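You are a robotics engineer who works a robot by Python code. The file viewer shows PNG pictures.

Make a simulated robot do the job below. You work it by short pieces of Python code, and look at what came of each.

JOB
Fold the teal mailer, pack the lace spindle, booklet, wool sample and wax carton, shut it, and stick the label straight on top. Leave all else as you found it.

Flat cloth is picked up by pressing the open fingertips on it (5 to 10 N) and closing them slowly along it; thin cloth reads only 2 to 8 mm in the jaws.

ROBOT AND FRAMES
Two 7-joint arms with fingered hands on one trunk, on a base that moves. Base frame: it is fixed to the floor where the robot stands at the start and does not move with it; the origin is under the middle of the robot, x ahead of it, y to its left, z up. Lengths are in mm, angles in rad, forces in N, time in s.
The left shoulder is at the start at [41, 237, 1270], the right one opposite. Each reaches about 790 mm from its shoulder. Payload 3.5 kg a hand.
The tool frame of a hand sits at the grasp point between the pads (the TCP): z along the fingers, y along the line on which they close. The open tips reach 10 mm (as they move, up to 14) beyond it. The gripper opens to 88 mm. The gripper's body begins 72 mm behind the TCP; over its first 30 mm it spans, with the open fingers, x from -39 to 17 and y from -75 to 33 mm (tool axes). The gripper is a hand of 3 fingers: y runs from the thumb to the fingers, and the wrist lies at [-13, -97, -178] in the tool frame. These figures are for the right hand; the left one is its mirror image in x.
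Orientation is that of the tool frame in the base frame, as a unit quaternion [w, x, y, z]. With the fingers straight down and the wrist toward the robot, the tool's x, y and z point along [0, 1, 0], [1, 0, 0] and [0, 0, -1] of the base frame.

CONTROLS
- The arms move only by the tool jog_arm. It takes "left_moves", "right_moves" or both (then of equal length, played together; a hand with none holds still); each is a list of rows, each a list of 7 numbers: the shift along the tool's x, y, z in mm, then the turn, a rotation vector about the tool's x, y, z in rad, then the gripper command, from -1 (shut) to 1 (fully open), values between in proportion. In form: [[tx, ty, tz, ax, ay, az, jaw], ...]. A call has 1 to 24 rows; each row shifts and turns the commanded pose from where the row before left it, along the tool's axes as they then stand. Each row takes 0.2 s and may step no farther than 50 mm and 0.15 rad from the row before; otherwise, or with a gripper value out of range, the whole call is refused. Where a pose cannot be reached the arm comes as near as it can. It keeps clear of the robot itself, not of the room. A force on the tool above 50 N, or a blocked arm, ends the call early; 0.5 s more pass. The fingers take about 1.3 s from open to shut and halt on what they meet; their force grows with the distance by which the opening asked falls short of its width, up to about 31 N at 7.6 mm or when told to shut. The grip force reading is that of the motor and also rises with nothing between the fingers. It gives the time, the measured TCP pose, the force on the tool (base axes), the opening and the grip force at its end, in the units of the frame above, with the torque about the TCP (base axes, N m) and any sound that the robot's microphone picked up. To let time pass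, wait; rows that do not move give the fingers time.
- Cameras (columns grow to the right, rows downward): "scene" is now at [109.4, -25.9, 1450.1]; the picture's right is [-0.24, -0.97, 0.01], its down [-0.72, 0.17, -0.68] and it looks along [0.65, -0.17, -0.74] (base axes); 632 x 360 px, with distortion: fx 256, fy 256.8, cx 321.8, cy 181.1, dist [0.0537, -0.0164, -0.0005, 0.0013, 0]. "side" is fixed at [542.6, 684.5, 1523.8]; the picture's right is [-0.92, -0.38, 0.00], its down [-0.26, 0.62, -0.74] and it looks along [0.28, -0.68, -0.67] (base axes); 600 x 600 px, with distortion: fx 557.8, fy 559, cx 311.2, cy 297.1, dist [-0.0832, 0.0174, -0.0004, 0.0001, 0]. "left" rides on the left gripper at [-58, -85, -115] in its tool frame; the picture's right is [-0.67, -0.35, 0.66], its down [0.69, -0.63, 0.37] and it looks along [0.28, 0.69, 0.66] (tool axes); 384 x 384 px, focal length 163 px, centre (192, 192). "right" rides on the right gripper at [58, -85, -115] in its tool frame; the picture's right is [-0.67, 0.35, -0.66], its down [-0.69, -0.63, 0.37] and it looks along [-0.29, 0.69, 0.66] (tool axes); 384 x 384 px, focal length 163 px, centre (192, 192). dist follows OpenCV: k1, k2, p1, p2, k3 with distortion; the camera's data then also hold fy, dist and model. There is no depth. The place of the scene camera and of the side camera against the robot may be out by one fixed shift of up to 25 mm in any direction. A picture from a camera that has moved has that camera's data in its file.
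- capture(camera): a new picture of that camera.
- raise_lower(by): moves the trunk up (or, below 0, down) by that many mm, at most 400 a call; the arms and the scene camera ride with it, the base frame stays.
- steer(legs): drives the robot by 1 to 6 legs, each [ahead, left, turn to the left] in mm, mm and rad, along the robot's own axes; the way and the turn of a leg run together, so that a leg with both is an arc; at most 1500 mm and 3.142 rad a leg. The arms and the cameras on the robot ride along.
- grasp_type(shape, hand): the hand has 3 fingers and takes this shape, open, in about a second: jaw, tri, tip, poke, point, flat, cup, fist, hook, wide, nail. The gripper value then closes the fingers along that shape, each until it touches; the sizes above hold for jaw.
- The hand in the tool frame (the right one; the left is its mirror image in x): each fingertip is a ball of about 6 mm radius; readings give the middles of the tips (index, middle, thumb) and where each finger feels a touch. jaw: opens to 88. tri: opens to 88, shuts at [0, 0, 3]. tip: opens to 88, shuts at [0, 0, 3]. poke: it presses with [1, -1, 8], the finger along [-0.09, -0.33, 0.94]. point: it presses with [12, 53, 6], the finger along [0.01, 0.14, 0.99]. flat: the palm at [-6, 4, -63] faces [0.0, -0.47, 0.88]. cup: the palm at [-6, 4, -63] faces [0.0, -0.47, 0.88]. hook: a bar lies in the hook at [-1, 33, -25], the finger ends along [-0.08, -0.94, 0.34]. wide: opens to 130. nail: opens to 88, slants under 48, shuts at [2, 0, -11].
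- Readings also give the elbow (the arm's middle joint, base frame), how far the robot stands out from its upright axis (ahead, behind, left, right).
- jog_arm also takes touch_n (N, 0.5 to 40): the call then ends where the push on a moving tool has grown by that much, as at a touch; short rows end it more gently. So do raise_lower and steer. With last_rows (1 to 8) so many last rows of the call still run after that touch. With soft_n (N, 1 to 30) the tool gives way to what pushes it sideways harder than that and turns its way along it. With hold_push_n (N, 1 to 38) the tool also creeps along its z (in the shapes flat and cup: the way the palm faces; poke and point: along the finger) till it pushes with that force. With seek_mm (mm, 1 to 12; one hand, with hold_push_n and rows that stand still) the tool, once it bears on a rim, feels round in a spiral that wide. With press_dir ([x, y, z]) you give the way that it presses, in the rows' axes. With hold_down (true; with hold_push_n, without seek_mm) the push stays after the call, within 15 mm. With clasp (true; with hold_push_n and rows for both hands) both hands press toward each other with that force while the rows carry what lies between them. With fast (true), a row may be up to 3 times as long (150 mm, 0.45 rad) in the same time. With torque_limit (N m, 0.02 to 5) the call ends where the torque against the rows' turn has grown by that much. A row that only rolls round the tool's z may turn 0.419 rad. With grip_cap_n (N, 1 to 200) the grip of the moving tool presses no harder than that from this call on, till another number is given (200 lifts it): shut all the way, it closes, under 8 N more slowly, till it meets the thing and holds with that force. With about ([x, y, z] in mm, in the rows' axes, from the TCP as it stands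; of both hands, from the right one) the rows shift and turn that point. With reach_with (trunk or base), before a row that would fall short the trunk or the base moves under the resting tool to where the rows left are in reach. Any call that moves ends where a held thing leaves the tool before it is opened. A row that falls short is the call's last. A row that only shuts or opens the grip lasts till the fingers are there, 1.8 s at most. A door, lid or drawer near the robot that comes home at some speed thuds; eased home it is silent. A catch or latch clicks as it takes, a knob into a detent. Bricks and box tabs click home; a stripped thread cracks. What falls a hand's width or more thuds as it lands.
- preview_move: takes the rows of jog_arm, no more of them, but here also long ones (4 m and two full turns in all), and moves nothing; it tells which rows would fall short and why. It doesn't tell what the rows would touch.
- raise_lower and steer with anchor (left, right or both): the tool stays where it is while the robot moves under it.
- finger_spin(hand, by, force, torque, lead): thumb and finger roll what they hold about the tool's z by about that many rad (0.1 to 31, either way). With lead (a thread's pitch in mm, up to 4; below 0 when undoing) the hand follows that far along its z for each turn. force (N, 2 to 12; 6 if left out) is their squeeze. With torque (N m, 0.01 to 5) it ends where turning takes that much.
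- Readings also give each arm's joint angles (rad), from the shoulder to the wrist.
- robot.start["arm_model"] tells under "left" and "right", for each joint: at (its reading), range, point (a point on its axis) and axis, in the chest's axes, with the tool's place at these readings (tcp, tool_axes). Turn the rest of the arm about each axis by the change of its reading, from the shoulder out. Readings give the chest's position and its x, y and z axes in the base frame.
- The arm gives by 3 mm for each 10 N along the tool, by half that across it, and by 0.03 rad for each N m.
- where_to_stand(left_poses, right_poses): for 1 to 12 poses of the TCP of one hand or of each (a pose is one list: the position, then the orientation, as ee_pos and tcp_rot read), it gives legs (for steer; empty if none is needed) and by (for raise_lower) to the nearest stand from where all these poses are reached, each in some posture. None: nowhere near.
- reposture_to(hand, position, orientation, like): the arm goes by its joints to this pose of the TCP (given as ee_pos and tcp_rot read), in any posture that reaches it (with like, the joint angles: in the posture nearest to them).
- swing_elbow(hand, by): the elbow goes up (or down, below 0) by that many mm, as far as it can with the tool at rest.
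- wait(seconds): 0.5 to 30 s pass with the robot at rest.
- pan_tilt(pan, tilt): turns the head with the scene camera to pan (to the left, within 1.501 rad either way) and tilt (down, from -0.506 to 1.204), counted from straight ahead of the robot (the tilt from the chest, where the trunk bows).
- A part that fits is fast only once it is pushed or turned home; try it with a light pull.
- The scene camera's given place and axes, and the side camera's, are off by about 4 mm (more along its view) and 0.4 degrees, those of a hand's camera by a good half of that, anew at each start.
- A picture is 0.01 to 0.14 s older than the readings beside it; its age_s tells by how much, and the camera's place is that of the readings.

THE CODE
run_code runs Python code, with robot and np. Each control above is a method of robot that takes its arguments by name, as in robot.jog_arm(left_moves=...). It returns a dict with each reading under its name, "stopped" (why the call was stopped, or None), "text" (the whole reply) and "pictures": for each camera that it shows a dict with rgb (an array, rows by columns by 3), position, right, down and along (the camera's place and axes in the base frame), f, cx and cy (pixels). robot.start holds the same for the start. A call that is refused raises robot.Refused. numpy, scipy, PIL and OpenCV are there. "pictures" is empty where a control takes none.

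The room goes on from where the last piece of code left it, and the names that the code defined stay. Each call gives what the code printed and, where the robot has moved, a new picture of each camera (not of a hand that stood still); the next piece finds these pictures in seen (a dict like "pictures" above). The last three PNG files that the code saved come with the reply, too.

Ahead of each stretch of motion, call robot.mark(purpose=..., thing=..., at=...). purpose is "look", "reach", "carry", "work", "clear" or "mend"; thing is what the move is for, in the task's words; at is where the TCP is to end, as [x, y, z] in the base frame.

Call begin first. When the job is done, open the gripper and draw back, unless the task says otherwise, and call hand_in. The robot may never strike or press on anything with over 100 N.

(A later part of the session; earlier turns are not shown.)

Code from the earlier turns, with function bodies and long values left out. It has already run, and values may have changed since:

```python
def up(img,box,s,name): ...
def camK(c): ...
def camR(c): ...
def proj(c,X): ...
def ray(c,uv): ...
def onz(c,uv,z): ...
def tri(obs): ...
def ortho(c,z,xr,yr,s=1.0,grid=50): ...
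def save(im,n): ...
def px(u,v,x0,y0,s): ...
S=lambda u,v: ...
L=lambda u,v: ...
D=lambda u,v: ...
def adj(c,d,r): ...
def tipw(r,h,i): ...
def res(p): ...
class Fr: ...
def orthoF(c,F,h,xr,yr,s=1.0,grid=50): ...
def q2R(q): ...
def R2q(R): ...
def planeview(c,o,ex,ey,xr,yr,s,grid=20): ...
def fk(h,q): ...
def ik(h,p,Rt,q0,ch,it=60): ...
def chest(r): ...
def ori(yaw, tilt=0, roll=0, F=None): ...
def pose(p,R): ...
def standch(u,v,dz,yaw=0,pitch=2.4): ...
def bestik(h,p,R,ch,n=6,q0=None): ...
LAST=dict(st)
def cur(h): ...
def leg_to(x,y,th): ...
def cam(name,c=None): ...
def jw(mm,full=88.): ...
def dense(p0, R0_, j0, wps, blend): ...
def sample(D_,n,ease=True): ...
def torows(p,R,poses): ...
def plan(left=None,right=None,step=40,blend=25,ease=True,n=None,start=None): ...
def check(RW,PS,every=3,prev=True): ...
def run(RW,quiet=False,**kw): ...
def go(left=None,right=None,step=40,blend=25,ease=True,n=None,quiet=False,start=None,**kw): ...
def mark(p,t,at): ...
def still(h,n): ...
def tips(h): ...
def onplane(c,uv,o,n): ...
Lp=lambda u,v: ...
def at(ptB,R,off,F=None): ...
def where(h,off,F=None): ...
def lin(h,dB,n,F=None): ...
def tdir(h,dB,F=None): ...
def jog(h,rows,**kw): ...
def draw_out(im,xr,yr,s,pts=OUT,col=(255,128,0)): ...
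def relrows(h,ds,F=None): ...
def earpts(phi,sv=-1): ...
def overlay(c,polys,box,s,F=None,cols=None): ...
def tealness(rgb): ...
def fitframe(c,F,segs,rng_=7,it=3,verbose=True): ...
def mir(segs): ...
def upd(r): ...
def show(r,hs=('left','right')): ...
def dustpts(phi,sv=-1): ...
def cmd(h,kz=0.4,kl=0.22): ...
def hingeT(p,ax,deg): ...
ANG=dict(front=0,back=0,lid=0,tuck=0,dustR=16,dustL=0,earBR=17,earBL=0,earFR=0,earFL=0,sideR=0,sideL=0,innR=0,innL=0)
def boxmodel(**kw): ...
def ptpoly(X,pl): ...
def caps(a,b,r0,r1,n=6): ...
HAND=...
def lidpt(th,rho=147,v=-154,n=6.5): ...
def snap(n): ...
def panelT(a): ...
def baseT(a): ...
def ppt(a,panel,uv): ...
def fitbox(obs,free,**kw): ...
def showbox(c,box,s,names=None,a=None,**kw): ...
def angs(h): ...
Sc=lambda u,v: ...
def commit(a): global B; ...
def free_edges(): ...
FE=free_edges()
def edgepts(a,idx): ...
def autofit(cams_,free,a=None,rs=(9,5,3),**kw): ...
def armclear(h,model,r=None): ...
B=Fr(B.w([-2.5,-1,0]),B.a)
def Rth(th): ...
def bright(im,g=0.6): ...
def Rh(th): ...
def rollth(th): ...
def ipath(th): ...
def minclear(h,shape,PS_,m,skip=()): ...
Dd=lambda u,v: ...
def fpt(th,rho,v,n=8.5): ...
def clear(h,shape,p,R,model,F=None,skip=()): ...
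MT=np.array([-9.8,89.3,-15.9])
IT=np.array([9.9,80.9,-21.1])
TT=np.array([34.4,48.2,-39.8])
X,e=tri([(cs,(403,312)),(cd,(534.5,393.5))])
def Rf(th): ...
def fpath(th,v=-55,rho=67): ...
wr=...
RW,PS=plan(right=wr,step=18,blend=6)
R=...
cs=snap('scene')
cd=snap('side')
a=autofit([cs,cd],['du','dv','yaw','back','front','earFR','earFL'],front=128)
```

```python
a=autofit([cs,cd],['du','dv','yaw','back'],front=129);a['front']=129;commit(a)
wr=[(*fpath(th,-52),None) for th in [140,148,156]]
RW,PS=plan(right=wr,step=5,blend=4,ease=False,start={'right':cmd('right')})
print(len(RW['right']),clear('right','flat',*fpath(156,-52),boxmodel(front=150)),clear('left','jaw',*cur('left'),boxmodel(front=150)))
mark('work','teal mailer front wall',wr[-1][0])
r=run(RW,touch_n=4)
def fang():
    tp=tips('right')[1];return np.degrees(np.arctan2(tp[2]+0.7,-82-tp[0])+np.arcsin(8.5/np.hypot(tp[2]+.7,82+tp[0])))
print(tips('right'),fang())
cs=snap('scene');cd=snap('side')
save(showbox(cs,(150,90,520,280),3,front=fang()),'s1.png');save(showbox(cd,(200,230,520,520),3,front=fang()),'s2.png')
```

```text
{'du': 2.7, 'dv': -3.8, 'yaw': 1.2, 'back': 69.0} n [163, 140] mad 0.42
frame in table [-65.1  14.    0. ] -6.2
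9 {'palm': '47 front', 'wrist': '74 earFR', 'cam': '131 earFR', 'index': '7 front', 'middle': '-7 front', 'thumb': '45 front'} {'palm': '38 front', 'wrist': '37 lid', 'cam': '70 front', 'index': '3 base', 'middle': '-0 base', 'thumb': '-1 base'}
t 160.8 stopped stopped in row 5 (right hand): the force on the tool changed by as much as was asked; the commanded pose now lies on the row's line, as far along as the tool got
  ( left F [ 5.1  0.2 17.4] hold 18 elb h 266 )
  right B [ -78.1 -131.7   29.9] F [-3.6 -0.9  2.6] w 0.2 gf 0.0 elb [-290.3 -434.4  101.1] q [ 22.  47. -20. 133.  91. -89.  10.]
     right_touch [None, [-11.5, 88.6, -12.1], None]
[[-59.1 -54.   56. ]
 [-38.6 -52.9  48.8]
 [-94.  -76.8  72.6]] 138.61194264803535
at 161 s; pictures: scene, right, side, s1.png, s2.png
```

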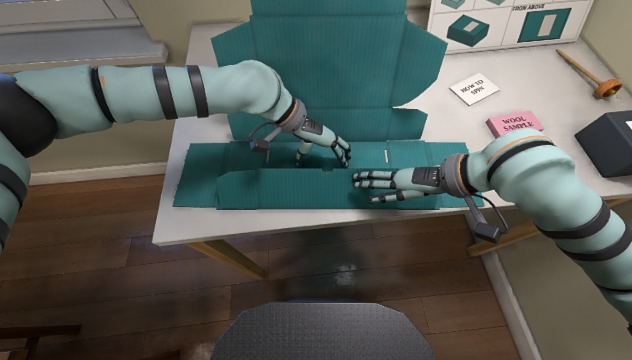

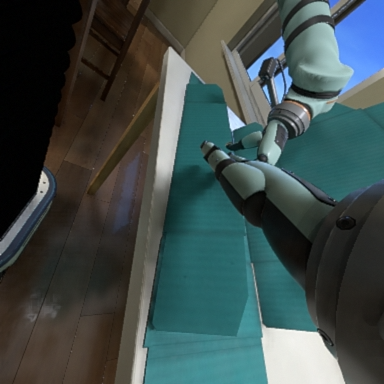

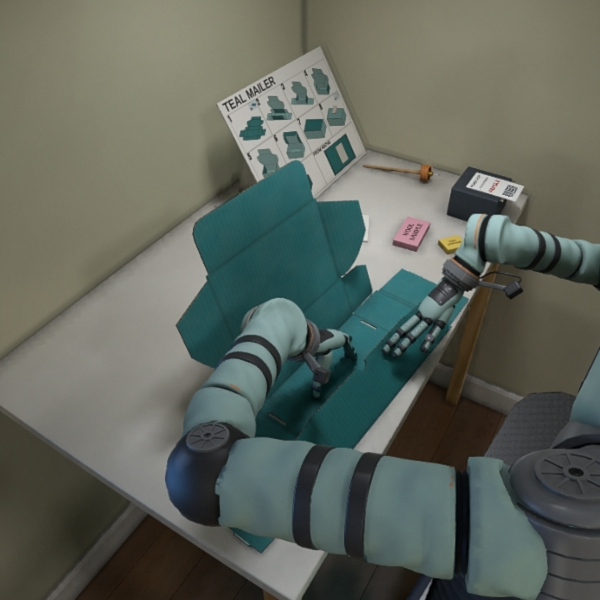

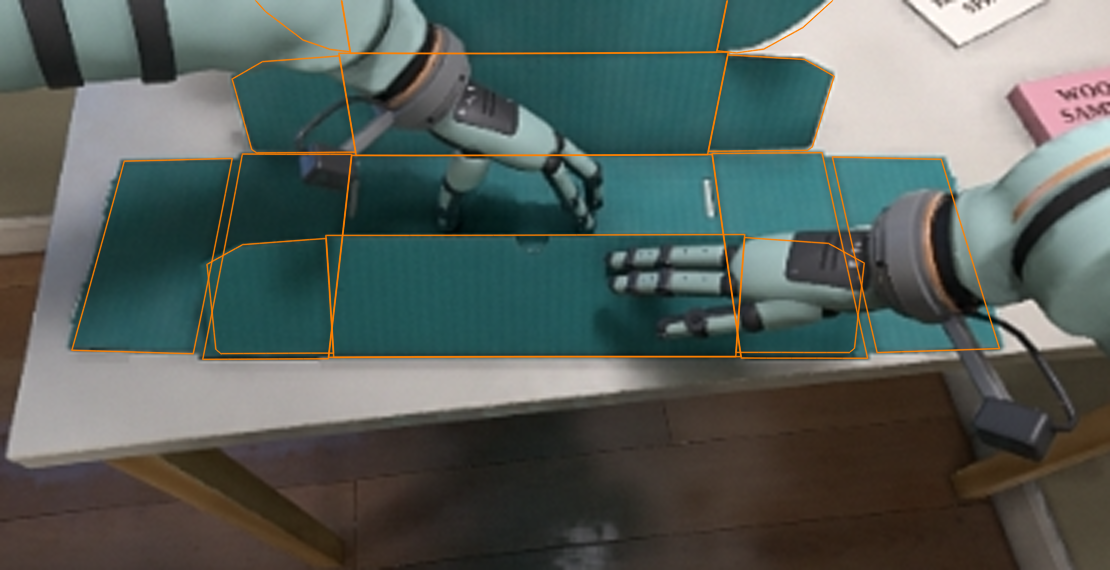

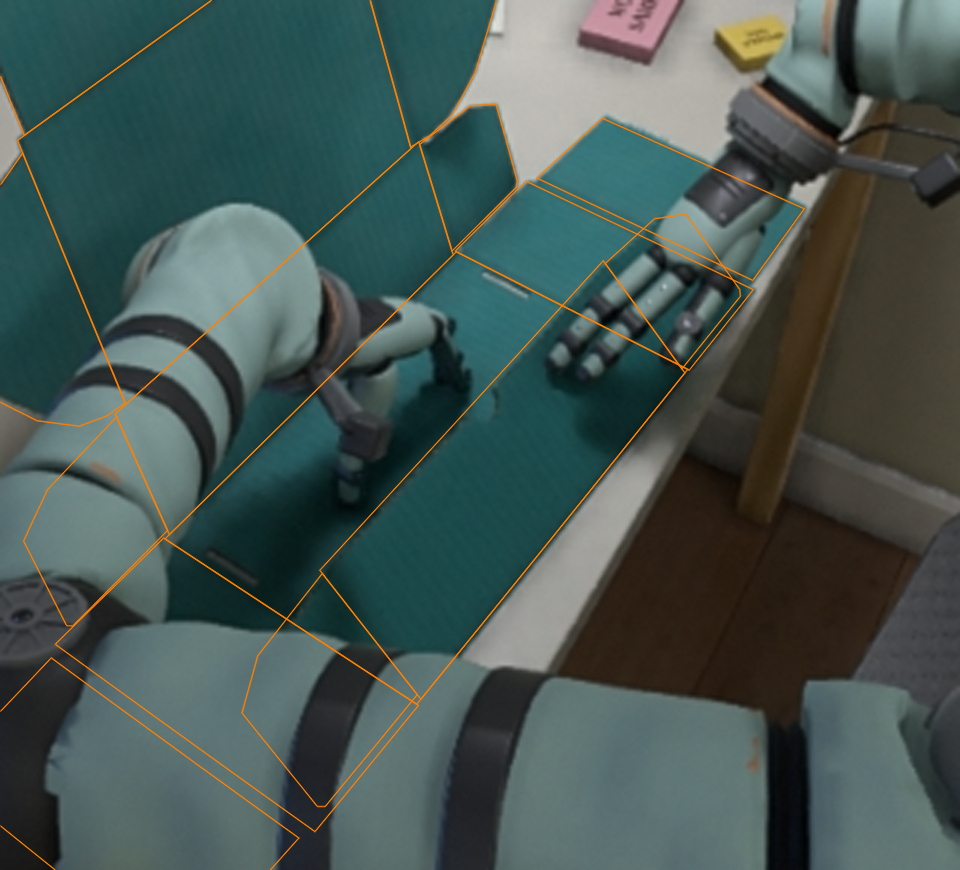

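```python
wr=[(*fpath(th,-52),None) for th in [153,160]]
RW,PS=plan(right=wr,step=6,blend=4,ease=False,start={'right':cmd('right')})
RW['right']+=still('right',10)
r=run(RW)
print(tips('right'),fang())
cs=snap('scene');cd=snap('side')
save(showbox(cs,(150,90,520,280),3,front=fang()),'s1.png')
```

```text
t 166.9 stopped None
  ( left F [ 4.6  1.1 15.8] hold 18 elb h 268 )
  right B [ -69.1 -129.    20.2] F [-14.9  -1.6  13.8] w 0.2 gf 0.1 elb [-276.5 -430.6  105.8] q [ 24.  46. -22. 129.  90. -90.  10.]
     right_mean force [-14.28, -6.08, 13.33]
     right_touch [None, [-13.3, 94.4, -16.6], None]
[[-50.1 -50.5  43.9]
 [-27.4 -48.1  42.1]
 [-85.  -72.9  61.3]] 148.92301083001715
at 167 s; pictures: scene, right, side, s1.png
```

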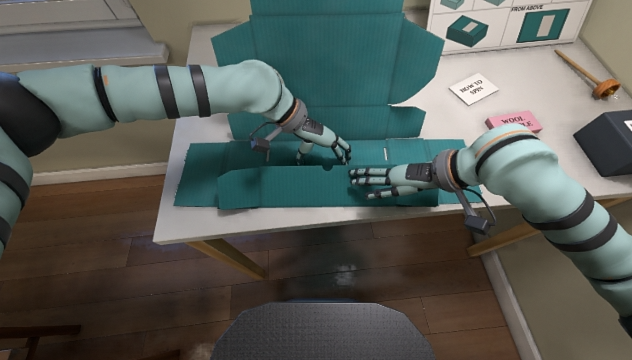

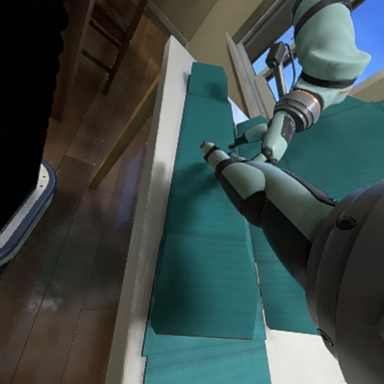

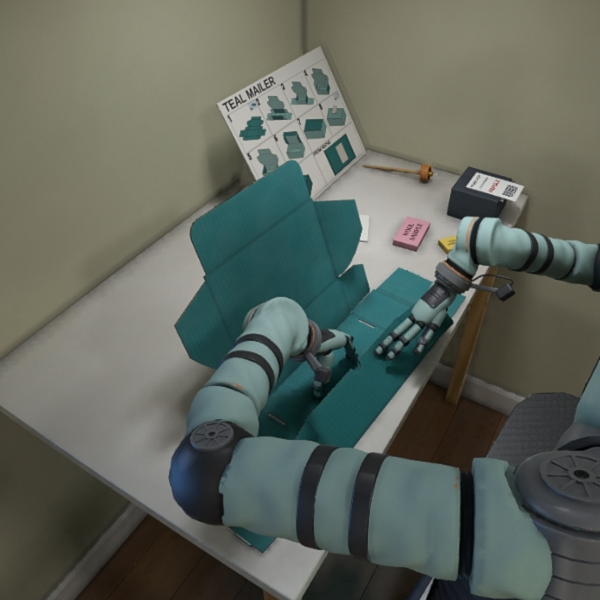

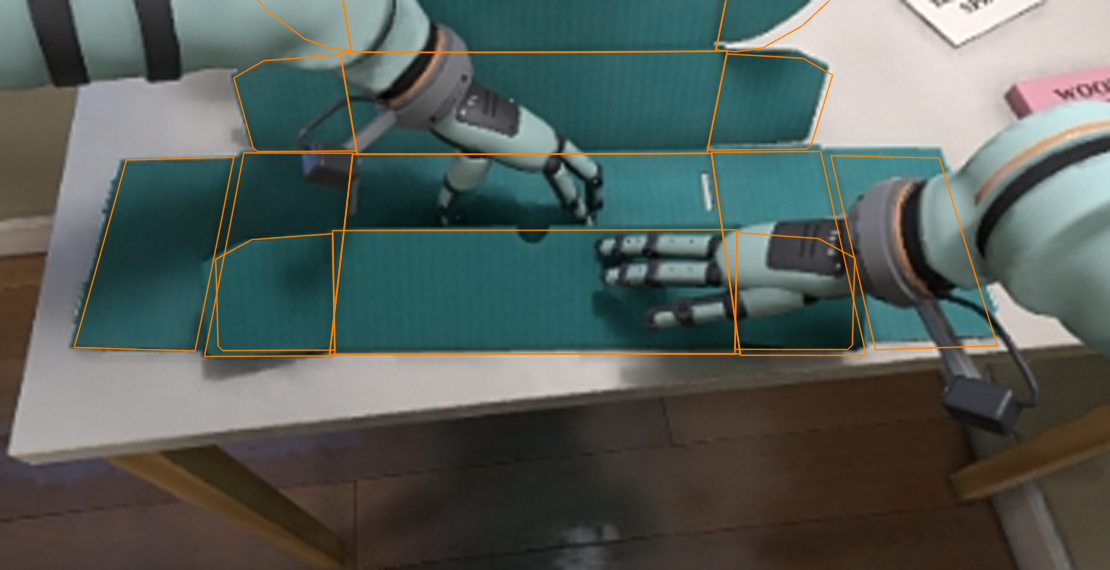

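```python
Re=ori(58,20,10);pe=at([-140,-200,36],Re,MT)
wr=[(*fpath(th,-52),None) for th in [140,122,104,88]]+[(at(fpt(66,62,-70),Rf(66),MT),Rf(66),None),(pe,Re,None)]
RW,PS=plan(right=wr,step=32,blend=12,start={'right':cmd('right')})
check(RW,PS,3,prev=False)
for p,R,j in PS['right'][-7:]: print(clear('right','flat',p,R,boxmodel(front=76)))
mark('reach','teal mailer front right ear',pe)
r=run(RW)
cs=snap('scene');cd=snap('side')
a=autofit([cs,cd],['du','dv','yaw','back'],front=78)
a=autofit([cs,cd],['du','dv','yaw','back','front'],a=a)
save(showbox(cs,(150,90,520,280),3,a=a),'s1.png');save(showbox(cd,(200,230,520,520),3,a=a),'s2.png')
```

```text
right 2 tcp [-102.9 -126.5   26.7] err 0 q [ 10.  44. -13. 134.  92. -78.  -6.] elb [-350.1 -430.4   84.3] wr [-136.7 -260.8  175.1]
right 5 tcp [-148.7 -136.6   -5.3] err 0 q [-11.  36.  -5. 131. 103. -67. -39.] elb [-462.  -403.9   71.3] wr [-194.8 -302.7  102. ]
right 8 tcp [-183.7 -224.6   -6.8] err 0 q [-24.  44.   8. 131. 114. -67. -38.] elb [-514.5 -438.   126.5] wr [-233.7 -377.7  116.7]
right 10 tcp [-196.5 -257.3   -7.1] err 0 q [-29.  47.  13. 130. 118. -68. -38.] elb [-530.  -445.8  147.4] wr [-246.6 -405.   122.8]
{'palm': '15 front', 'wrist': '24 earFR', 'cam': '92 earFR', 'index': '18 front', 'middle': '-2 front', 'thumb': '52 earFR'}
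{'palm': '34 earFR', 'wrist': '41 earFR', 'cam': '110 earFR', 'index': '34 front', 'middle': '14 front', 'thumb': '73 earFR'}
{'palm': '43 earFR', 'wrist': '64 earFR', 'cam': '131 earFR', 'index': '41 front', 'middle': '21 front', 'thumb': '83 front'}
{'palm': '53 earFR', 'wrist': '89 earFR', 'cam': '153 earFR', 'index': '47 earFR', 'middle': '28 earFR', 'thumb': '89 earFR'}
{'palm': '67 earFR', 'wrist': '114 innR', 'cam': '177 earFR', 'index': '54 earFR', 'middle': '35 earFR', 'thumb': '96 earFR'}
{'palm': '82 earFR', 'wrist': '125 table', 'cam': '193 table', 'index': '59 earFR', 'middle': '40 earFR', 'thumb': '101 earFR'}
{'palm': '90 earFR', 'wrist': '130 table', 'cam': '198 table', 'index': '61 earFR', 'middle': '43 earFR', 'thumb': '104 earFR'}
t 170.8 stopped None
  ( left F [-1.4  2.7 18.9] hold 18 elb h 267 )
  right B [-202.2 -253.9   -0.6] F [-0.6 -0.2  0.8] w 0.2 gf 0.2 elb [-531.8 -447.1  156.5] q [-31.  47.  14. 135. 113. -67. -31.]
{'du': 2.2, 'dv': -1.2, 'yaw': 0.7, 'back': 68.5} n [218, 178] mad 0.74
{'du': 1.9, 'dv': -1.2, 'yaw': 0.7, 'back': 68.4, 'front': 68.6} n [260, 214] mad 0.67
at 171 s; pictures: scene, right, side, s1.png, s2.png
```

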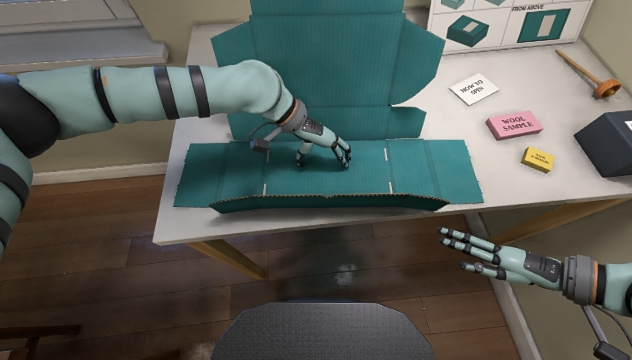

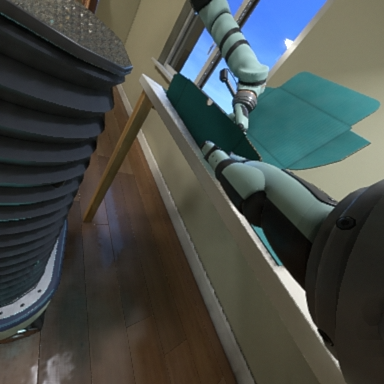

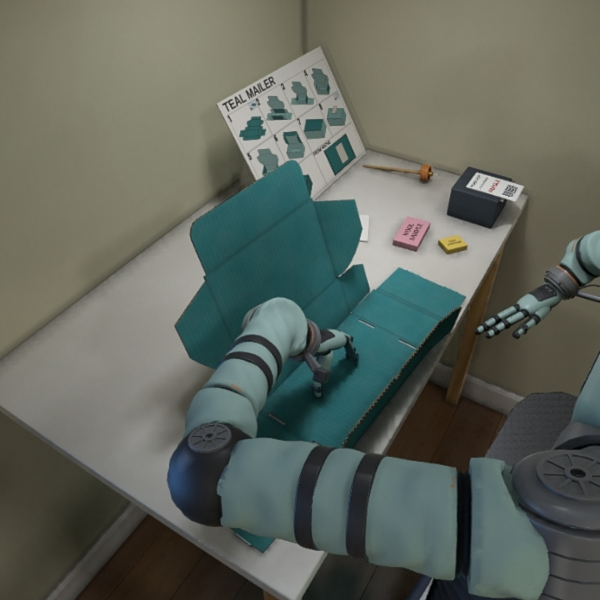

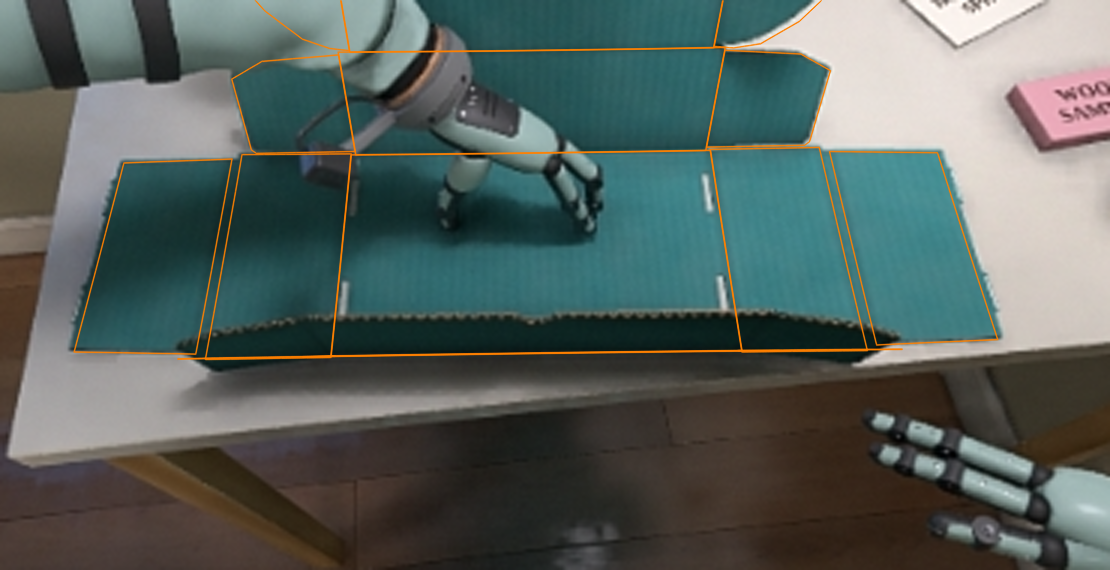

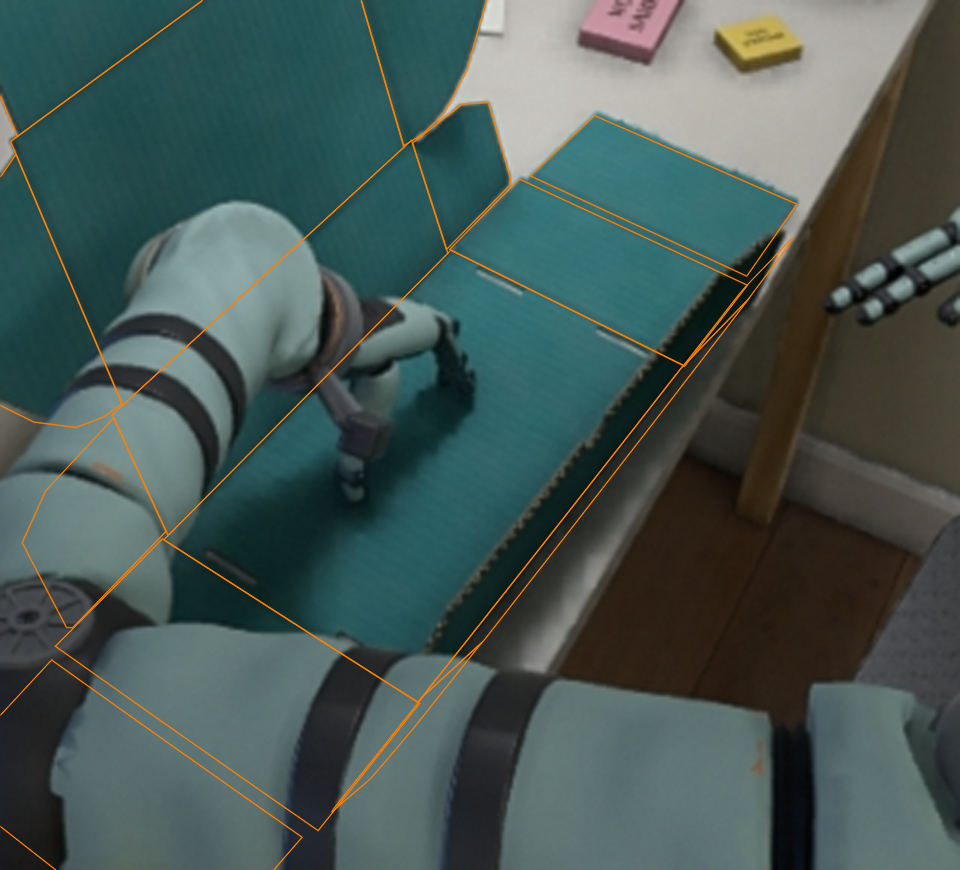

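```python
a.update(front=87,earFR=-10,earFL=-10)
save(showbox(cs,(200,160,480,240),4,a=a),'s1.png');save(showbox(cd,(320,280,490,470),5,a=a),'s2.png')
print(len(FE),FE[:3])
```

```text
428 [('tuck', array([ 327., -122.]), array([1., 0.])), ('tuck', array([ 333., -122.]), array([1., 0.])), ('tuck', array([ 339., -122.]), array([1., 0.]))]
at 171 s; pictures: s1.png, s2.png
```

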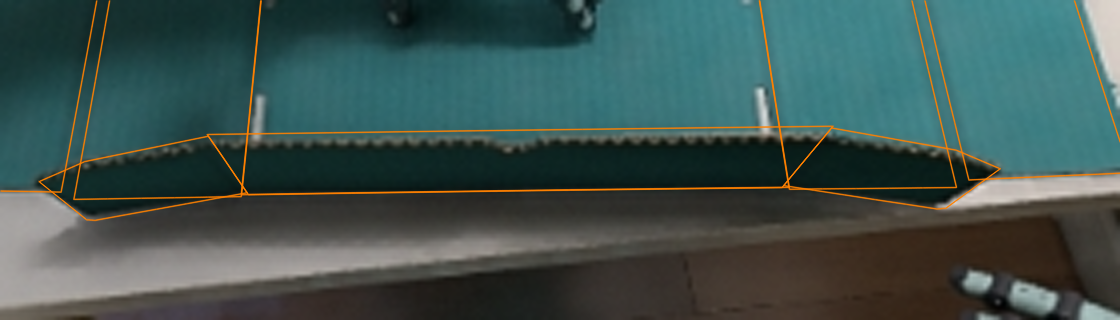

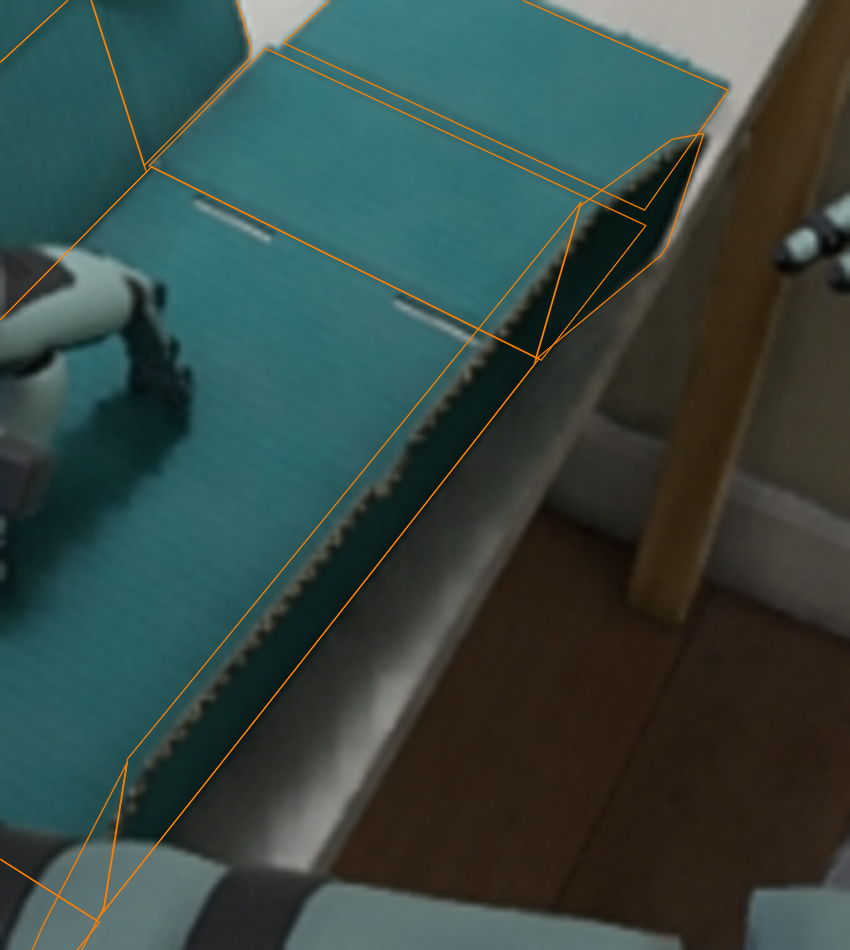

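```python
a.update(front=84,earFR=-8.5,earFL=-8.5);commit(a)
def mir(h): return np.array([-1,1,1]) if h=='left' else np.array([1,1,1])
HAND['flat']['index']=[(np.array(x),r_) for x,r_ in zip(np.linspace(IT,[8,16,-70],8),np.linspace(6.5,9,8))]
HAND['flat']['middle']=[(np.array(x),r_) for x,r_ in zip(np.linspace(MT,[-13,20,-66],8),np.linspace(6.5,9,8))]
HAND['flat']['thumb']=[(np.array(x),r_) for x,r_ in zip(np.linspace(TT,[18,-30,-80],8),np.linspace(6.5,16,8))]
def earframe(w,s,phi,th=None):
    th=np.radians(ANG['front' if w=='F' else 'back'] if th is None else th);g=-1 if w=='F' else 1;f=np.radians(phi)
    d=np.array([g*np.cos(th),0,np.sin(th)]);ni=np.array([-g*np.sin(th),0,np.cos(th)]);o=np.array([g*82,s*134.5,-0.5]);out=np.array([0,s,0.])
    return o,d,np.cos(f)*out+np.sin(f)*ni,-np.sin(f)*out+np.cos(f)*ni
def epose(h,w,phi,R,r=60,rho=28,th=None,gap=0):
    s=-1 if h=='right' else 1;o,d,e,m_=earframe(w,s,phi,th)
    off=[B.R.T@(R@(x*mir(h))) for x in (IT,MT)]
    wgt=np.clip(0.5+(off[0]-off[1])@m_/16,0,1);lead=wgt*off[0]+(1-wgt)*off[1]
    p=o+rho*d+r*e-lead;p=p-m_*(max((p+x-o)@m_ for x in off)+8+gap)
    return B.w(p),R
def RFR(phi): return ori(np.interp(phi,[-10,60,110,160],[58,74,88,99]),18,np.interp(phi,[-10,60,160],[10,15,36]))
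def RBR(phi): return ori(np.interp(phi,[-10,40,110,160],[103,96,86,80]),np.interp(phi,[-10,60],[4,16]),np.interp(phi,[-10,60,160],[20,25,30]))
q=np.array(LAST['right_joint angles']);ch=chest(LAST)
for phi in [-12,20,50,80,110,135,158]:
    p,R=epose('right','F',phi,RFR(phi),rho=32,th=87);q,ep,er,pts=ik('right',p,R,q,ch)
    print(phi,'err %.0f'%ep,np.round(q*57.3),'elb',B.l(pts[3]),'tips',B.l(p+R@IT),B.l(p+R@MT),clear('right','flat',p,R,boxmodel(front=87,earFR=phi)))
for phi in [-15,20,50,80,110,135,158]:
    p,R=epose('right','B',phi,RBR(phi),rho=30,th=72);q,ep,er,pts=ik('right',p,R,q,ch)
    print(phi,'err %.0f'%ep,np.round(q*57.3),'elb',B.l(pts[3]),'tips',B.l(p+R@IT),B.l(p+R@MT),clear('right','flat',p,R,boxmodel(back=72,earFR=80,earBR=phi)))
print(tips('left'))
```

```text
frame in table [-63.3  13.6   0. ] -5.5
-12 err 0 [-19.  50.   8. 127. 114. -68. -31.] elb [-488.7 -453.7  135.5] tips [-125.1 -189.6   36.1] [-103.9 -191.5   30.4] {'palm': '54 earFR', 'wrist': '93 table', 'cam': '160 table', 'index': '21 earFR', 'middle': '0 earFR', 'thumb': '55 earFR'}
20 err 0 [ -7.  55.   3. 117. 124. -75. -33.] elb [-426.5 -471.4  136.5] tips [ -91.8 -194.3   38.6] [ -70.7 -193.6   32.1] {'palm': '51 table', 'wrist': '59 table', 'cam': '121 table', 'index': '20 earFR', 'middle': '0 earFR', 'thumb': '57 table'}
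50 err 0 [  6.  56.  -6. 108. 131. -81. -32.] elb [-367.5 -472.9  135.8] tips [ -63.5 -182.5   40.7] [ -42.9 -179.2   33.6] {'palm': '45 innR', 'wrist': '45 table', 'cam': '95 table', 'index': '16 earFR', 'middle': '0 earFR', 'thumb': '48 sideR'}
80 err 0 [ 20.  56. -16.  99. 138. -89. -30.] elb [-308.6 -463.   137.4] tips [ -45.3 -159.    43.2] [ -26.1 -152.8   34.5] {'palm': '44 innR', 'wrist': '43 innR', 'cam': '84 table', 'index': '10 earFR', 'middle': '0 earFR', 'thumb': '46 earFR'}
110 err 0 [ 32.  52. -26.  89. 144. -98. -26.] elb [-253.8 -440.4  138.8] tips [ -35.9 -128.4   41.7] [ -18.8 -119.4   31.1] {'palm': '39 innR', 'wrist': '36 innR', 'cam': '79 innR', 'index': '3 earFR', 'middle': '0 earFR', 'thumb': '30 earFR'}
135 err 0 [  38.   48.  -33.   84.  148. -104.  -22.] elb [-224.7 -420.3  137.9] tips [ -40.  -101.8   38. ] [-24.8 -91.3  25.9] {'palm': '33 innR', 'wrist': '29 innR', 'cam': '77 innR', 'index': '0 earFR', 'middle': '3 earFR', 'thumb': '17 earFR'}
158 err 0 [  42.   46.  -38.   82.  152. -108.  -19.] elb [-208.  -405.6  137.2] tips [-54.2 -82.7  33.8] [-41.1 -71.   20.4] {'palm': '25 sideR', 'wrist': '21 innR', 'cam': '74 innR', 'index': '0 earFR', 'middle': '7 earFR', 'thumb': '7 earFR'}
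-15 err 37 [  71.   26.   19.   21.   90. -146.  -46.] elb [ -81.9 -296.   258.9] tips [ 113.4 -190.4   20.8] [ 127.9 -178.1    9.8] {'palm': '35 earBR', 'wrist': '56 table', 'cam': '100 table', 'index': '-0 earBR', 'middle': '5 table', 'thumb': '14 earBR'}
20 err 5 [  74.   26.   33.   11.   88. -150.  -40.] elb [ -91.8 -302.6  229. ] tips [  78.9 -193.6   32.1] [  94.1 -182.    21.1] {'palm': '48 earBR', 'wrist': '54 table', 'cam': '97 table', 'index': '0 earBR', 'middle': '13 earBR', 'thumb': '16 earBR'}
50 err 22 [  74.   29.   31.    4.   94. -148.  -40.] elb [ -93.9 -314.6  234.4] tips [  48.7 -182.9   43.4] [  64.7 -172.1   32.6] {'palm': '50 innR', 'wrist': '51 table', 'cam': '93 table', 'index': '0 earBR', 'middle': '4 earBR', 'thumb': '29 earBR'}
80 err 53 [  72.   28.   23.    4.  107. -149.  -34.] elb [ -95.3 -310.8  226.3] tips [  22.  -162.    55.6] [  38.4 -152.4   44.5] {'palm': '57 innR', 'wrist': '55 innR', 'cam': '101 table', 'index': '6 earBR', 'middle': '0 earBR', 'thumb': '46 earFR'}
110 err 69 [  72.   26.   12.    4.  116. -143.  -33.] elb [ -92.2 -293.6  220.5] tips [  18.2 -129.8   57.8] [  35.  -121.5   46.3] {'palm': '55 dustR', 'wrist': '56 innR', 'cam': '102 innR', 'index': '15 earBR', 'middle': '0 earBR', 'thumb': '13 earFR'}
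135 err 71 [  72.   24.    3.    4.  121. -136.  -34.] elb [ -89.9 -278.1  217. ] tips [  28.5 -105.2   54.7] [ 45.5 -97.7  42.9] {'palm': '42 dustR', 'wrist': '52 innR', 'cam': '99 innR', 'index': '20 earBR', 'middle': '0 earBR', 'thumb': '13 earFR'}
158 err 65 [  73.   22.   -1.    4.  122. -130.  -35.] elb [ -88.6 -267.5  215. ] tips [ 45.7 -88.6  49.4] [ 62.8 -81.9  37.3] {'palm': '28 dustR', 'wrist': '45 innR', 'cam': '94 dustR', 'index': '21 earBR', 'middle': '0 earBR', 'thumb': '27 earFR'}
[[  5.5 -41.    8.8]
 [ 19.4 -42.4   4.4]
 [ 13.2  55.3   5.2]]
at 171 s; pictures: none, as the robot has not moved
```

```python
def RFR(phi): return ori(np.interp(phi,[-10,60,110,160],[58,72,86,97]),np.interp(phi,[-10,160],[17,10]),np.interp(phi,[-10,60,160],[10,15,34]))
def RBR(phi): return ori(np.interp(phi,[-10,40,110,160],[93,88,84,80]),np.interp(phi,[-10,60],[2,14]),np.interp(phi,[-10,60,160],[12,20,28]))
wr=[(*epose('right','F',phi,RFR(phi),rho=32,th=87),None) for phi in [-18,0,20,40,60,80,100,120,140,158]]
RW,PS=plan(right=wr,step=20,blend=6)
print(len(RW['right']));check(RW,PS,5)
print(clear('right','flat',*wr[-1][:2],boxmodel(front=87,earFR=158)))
q=np.array(LAST['right_joint angles']);ch=chest(LAST)
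for P_ in PS['right']: q=ik('right',P_[0],P_[1],q,ch)[0]
for phi in [158,135,110,80,50,20,0,-14]:
    p,R=epose('right','B',phi,RBR(phi),r=58,rho=34,th=71);q,ep,er,pts=ik('right',p,R,q,ch)
    print(phi,'err %.0f'%ep,np.round(q*57.3),'elb',B.l(pts[3]),'tips',B.l(p+R@IT),B.l(p+R@MT),clear('right','flat',p,R,boxmodel(back=71,earFR=80,earBR=phi)))
```

```text
18
right 4 tcp [-122.4 -258.7   -4.5] err 0 q [ -6.  56.   3. 118. 122. -75. -29.] elb [-424.3 -474.8  141.1] wr [-145.7 -404.7  134.5]
right 9 tcp [ -62.2 -226.8    3.6] err 0 q [ 22.  57. -17. 101. 135. -90. -24.] elb [-299.6 -465.5  145.1] wr [ -28.1 -371.3  141.9]
right 14 tcp [ -47.1 -177.1    1.2] err 0 q [  40.   50.  -33.   88.  144. -105.  -18.] elb [-217.7 -422.7  147.2] wr [  43.4 -303.9  131.2]
right 17 tcp [ -56.3 -159.    -1.2] err 0 q [  45.   47.  -38.   85.  148. -110.  -15.] elb [-198.  -406.3  148.2] wr [  55.6 -273.5  123.6]
every row is in reach
right fingertips at the last pose, as now bent (base frame): [[653.0, 36.0, 837.0], [668.0, 43.0, 823.0], [636.0, 3.0, 861.0]]
{'palm': '40 sideR', 'wrist': '40 innR', 'cam': '94 innR', 'index': '0 earFR', 'middle': '8 earFR', 'thumb': '7 earFR'}
158 err 0 [ 45.  44. -30.  77. 139. -98. -18.] elb [-191.5 -397.6  145.8] tips [ 48.1 -90.3  53. ] [ 65.5 -83.7  41.1] {'palm': '24 dustR', 'wrist': '45 dustR', 'cam': '89 dustR', 'index': '21 earBR', 'middle': '0 earBR', 'thumb': '30 earFR'}
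135 err 0 [ 43.  47. -28.  80. 141. -99. -19.] elb [-203.8 -412.3  148.9] tips [  31.4 -106.2   58.2] [ 48.9 -99.1  46.8] {'palm': '39 dustR', 'wrist': '59 dustR', 'cam': '107 innR', 'index': '20 earBR', 'middle': '0 earBR', 'thumb': '16 earFR'}
110 err 0 [  42.   50.  -27.   81.  143. -102.  -22.] elb [-212.4 -424.3  154.5] tips [  21.3 -129.8   61. ] [  38.9 -122.2   50.3] {'palm': '53 dustR', 'wrist': '67 innR', 'cam': '109 innR', 'index': '14 earBR', 'middle': '0 earBR', 'thumb': '14 earFR'}
80 err 0 [  43.   51.  -26.   76.  146. -107.  -26.] elb [-210.3 -427.3  160.7] tips [  26.6 -159.7   57.6] [  44.5 -151.6   47.5] {'palm': '66 innR', 'wrist': '65 innR', 'cam': '107 table', 'index': '5 earBR', 'middle': '0 earBR', 'thumb': '42 earFR'}
50 err 0 [  49.   48.  -28.   62.  146. -113.  -32.] elb [-182.  -408.1  169.5] tips [  54.5 -179.3   45.3] [  72.5 -170.7   35.8] {'palm': '57 innR', 'wrist': '62 table', 'cam': '99 table', 'index': '0 earBR', 'middle': '7 earBR', 'thumb': '23 earBR'}
20 err 0 [  58.   44.  -30.   48.  142. -119.  -38.] elb [-147.  -380.9  188.6] tips [  81.4 -191.7   35.7] [  99.3 -182.8   26.5] {'palm': '43 earBR', 'wrist': '67 table', 'cam': '103 table', 'index': '0 earBR', 'middle': '16 earBR', 'thumb': '14 earBR'}
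0 err 0 [  65.   40.  -32.   37.  137. -121.  -45.] elb [-121.4 -352.6  205. ] tips [ 100.6 -192.5   29. ] [ 118.4 -183.2   20. ] {'palm': '35 earBR', 'wrist': '71 table', 'cam': '106 table', 'index': '-1 earBR', 'middle': '16 table', 'thumb': '15 earBR'}
-14 err 0 [  70.   36.  -33.   25.  134. -121.  -51.] elb [-102.1 -324.7  221.1] tips [ 113.7 -188.8   24.6] [ 131.5 -179.3   15.7] {'palm': '31 earBR', 'wrist': '71 table', 'cam': '106 table', 'index': '-5 earBR', 'middle': '11 table', 'thumb': '18 earBR'}
at 173 s; pictures: scene, side
```

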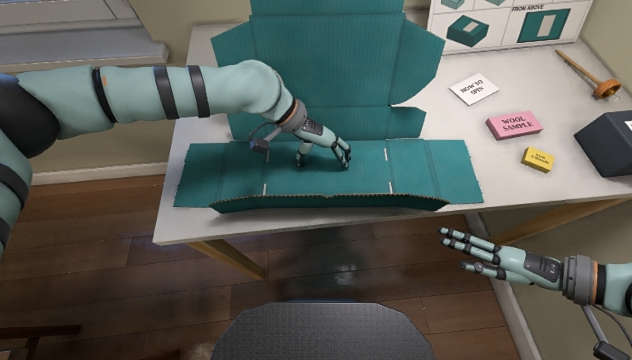

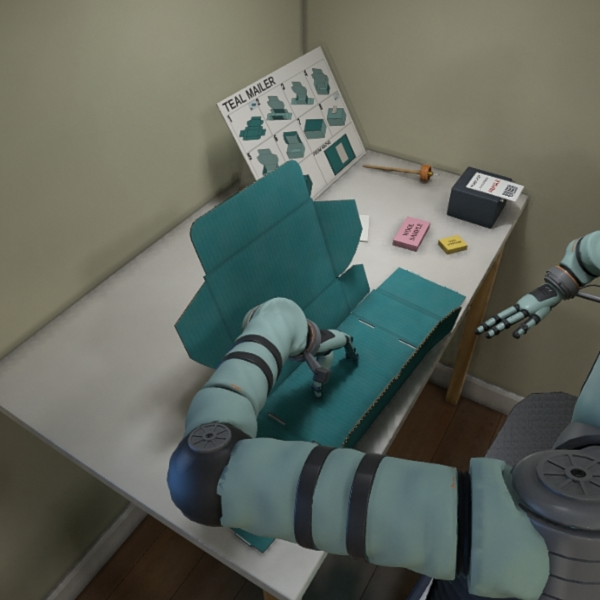

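```python
wr=[(*epose('right','F',phi,RFR(phi),rho=32,th=87),None) for phi in [-18,0,20,40,60,80,100,120,138,152]]
RW,PS=plan(right=wr,step=20,blend=6);RW['right']+=still('right',3)
mark('work','teal mailer front right ear',wr[-1][0])
r=run(RW)
c1=snap('scene');c2=snap('side')
up(c1['rgb'],(300,120,520,240),5,'s1.png')
pb,Rb=epose('right','B',-12,RBR(-12),r=58,rho=36,th=69,gap=7)
Rm=ori(86,8,16)
wr=[(*epose('right','F',phi,RFR(max(phi,120)),rho=34,th=87),None) for phi in [130,108,88]]+[(at([20,-205,45],Rm,IT),Rm,None),(at([70,-240,42],Rm,IT),Rm,None),(at([112,-232,34],Rb,IT),Rb,None),(pb,Rb,None)]
RW,PS=plan(right=wr,step=32,blend=10)
check(RW,PS,3,prev=False)
for p,R,j in PS['right'][3:]: print(B.l(p+R@IT),clear('right','flat',p,R,boxmodel(front=85,earFR=80)))
```

```text
t 178.0 stopped None
  ( left F [-1.8  0.2 19.1] hold 18 elb h 269 )
  right B [ -51.8 -164.     1.6] F [ 0.1 -0.4  0. ] w 80.7 gf 0.0 elb [-201.4 -412.8  149.6] q [  44.   48.  -38.   86.  147. -107.  -15.]
     right_mean force [0.65, -0.63, 0.28]
     right_touch [[14.2, 87.4, -18.4], None, None]
right 2 tcp [ -48.1 -216.6    9.1] err 0 q [  36.   55.  -29.   90.  146. -103.  -22.] elb [-241.6 -447.9  159.2] wr [  27.9 -349.8  142. ]
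right 5 tcp [   8.4 -276.4   11.3] err 0 q [  41.   56.  -26.   77.  144. -108.  -31.] elb [-223.7 -446.2  174.4] wr [  60.  -401.8  162.3]
right 8 tcp [  81.2 -315.5    8.4] err 0 q [  58.   48.  -30.   44.  145. -122.  -41.] elb [-151.  -394.7  200.4] wr [ 131.7 -433.2  165.8]
right 11 tcp [ 127.  -277.7    0.4] err 1 q [  77.   33.  -39.   11.  137. -122.  -59.] elb [ -87.2 -300.7  242.2] wr [ 179.7 -377.7  168.8]
right 12 tcp [ 128.8 -267.9   -1.9] err 1 q [  77.   32.  -40.   11.  138. -120.  -59.] elb [ -86.1 -295.7  241. ] wr [ 181.7 -368.   166.4]
[ -28.2 -164.    47.8] {'palm': '58 innR', 'wrist': '61 innR', 'cam': '108 table', 'index': '11 earFR', 'middle': '0 earFR', 'thumb': '48 earFR'}
[  -7.3 -181.8   46.7] {'palm': '60 innR', 'wrist': '68 table', 'cam': '109 table', 'index': '26 earFR', 'middle': '24 earFR', 'thumb': '60 sideR'}
[  13.7 -199.6   45.4] {'palm': '62 innR', 'wrist': '73 table', 'cam': '110 table', 'index': '38 sideR', 'middle': '29 sideR', 'thumb': '58 innR'}
[  36.8 -216.8   44. ] {'palm': '61 innR', 'wrist': '73 table', 'cam': '109 table', 'index': '37 sideR', 'middle': '27 sideR', 'thumb': '57 innR'}
[  60.8 -233.6   42.6] {'palm': '60 innR', 'wrist': '72 table', 'cam': '108 table', 'index': '34 earBR', 'middle': '13 earBR', 'thumb': '55 innR'}
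[  82.  -237.4   39.8] {'palm': '63 table', 'wrist': '74 table', 'cam': '110 table', 'index': '22 earBR', 'middle': '10 earBR', 'thumb': '53 innR'}
[ 101.5 -233.7   36.1] {'palm': '63 table', 'wrist': '78 table', 'cam': '114 table', 'index': '14 earBR', 'middle': '20 earBR', 'thumb': '51 innR'}
[ 114.3 -219.1   30.9] {'palm': '60 table', 'wrist': '78 table', 'cam': '113 table', 'index': '12 earBR', 'middle': '18 table', 'thumb': '34 earBR'}
[ 118.1 -198.    25.9] {'palm': '46 earBR', 'wrist': '72 table', 'cam': '107 table', 'index': '15 earBR', 'middle': '12 table', 'thumb': '13 earBR'}
[ 119.9 -188.1   23.5] {'palm': '40 earBR', 'wrist': '70 table', 'cam': '105 table', 'index': '17 earBR', 'middle': '10 table', 'thumb': '3 earBR'}
at 178 s; pictures: scene, right, side, s1.png
```

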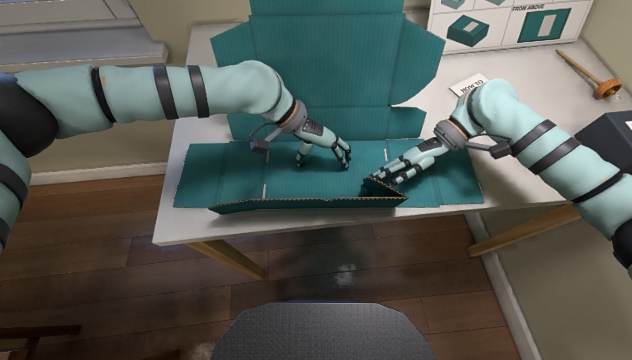

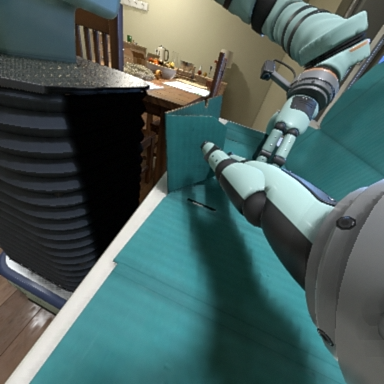

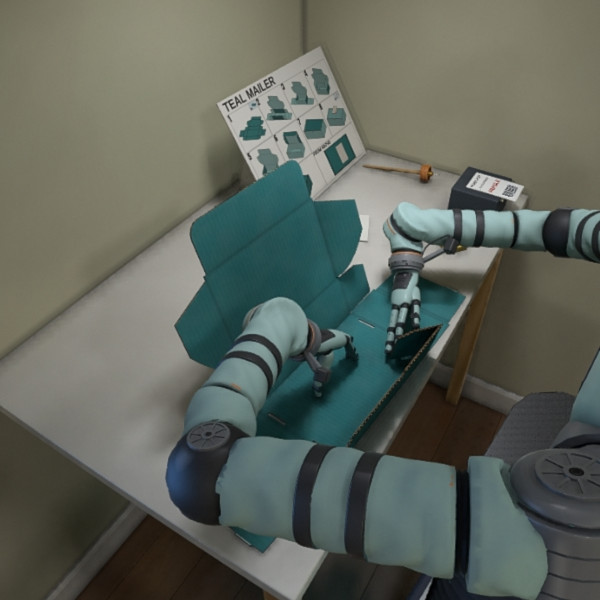

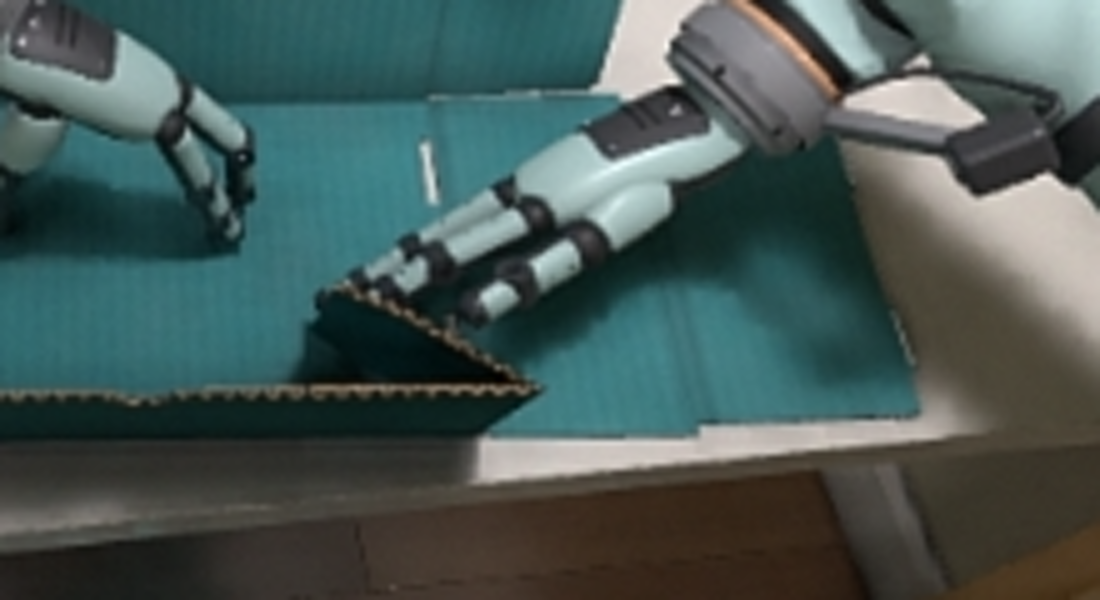

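```python
def RBR(phi): return ori(np.interp(phi,[-10,40,110,160],[91,88,84,80]),np.interp(phi,[-10,60],[-2,14]),np.interp(phi,[-10,60,160],[12,20,28]))
pb,Rb=epose('right','B',-7,RBR(-7),r=58,rho=38,th=69,gap=5)
Rm=ori(84,4,14)
wr=[(*epose('right','F',phi,RFR(max(phi,120)),rho=34,th=87),None) for phi in [130,108,88]]+[(at([15,-208,45],Rm,IT),Rm,None),(at([62,-244,42],Rm,IT),Rm,None),(at([108,-234,34],Rb,IT),Rb,None),(pb,Rb,None)]
mark('reach','teal mailer back right ear',pb)
r=go(right=wr,step=34,blend=10)
cs=snap('scene');cd=snap('side')
a=autofit([cs,cd],['du','dv','yaw','back','earBR'],earFR=80)
save(showbox(cs,(250,80,520,240),4,a=a),'s1.png');save(showbox(cd,(300,240,490,450),5,a=a),'s2.png')
```

```text
t 182.2 stopped None
  ( left F [-1.   2.1 18.9] hold 18 elb h 267 )
  right B [ 121.1 -270.9    7.9] F [-1.2  0.1 -0.8] w 80.7 gf 0.0 elb [-114.1 -346.3  213.1] q [  67.   40.  -33.   38.  133. -120.  -43.]
{'du': 0.2, 'dv': 0.0, 'yaw': -0.0, 'back': 68.4, 'earBR': -0.2} n [190, 133] mad 0.47
at 183 s; pictures: scene, right, side, s1.png, s2.png
```

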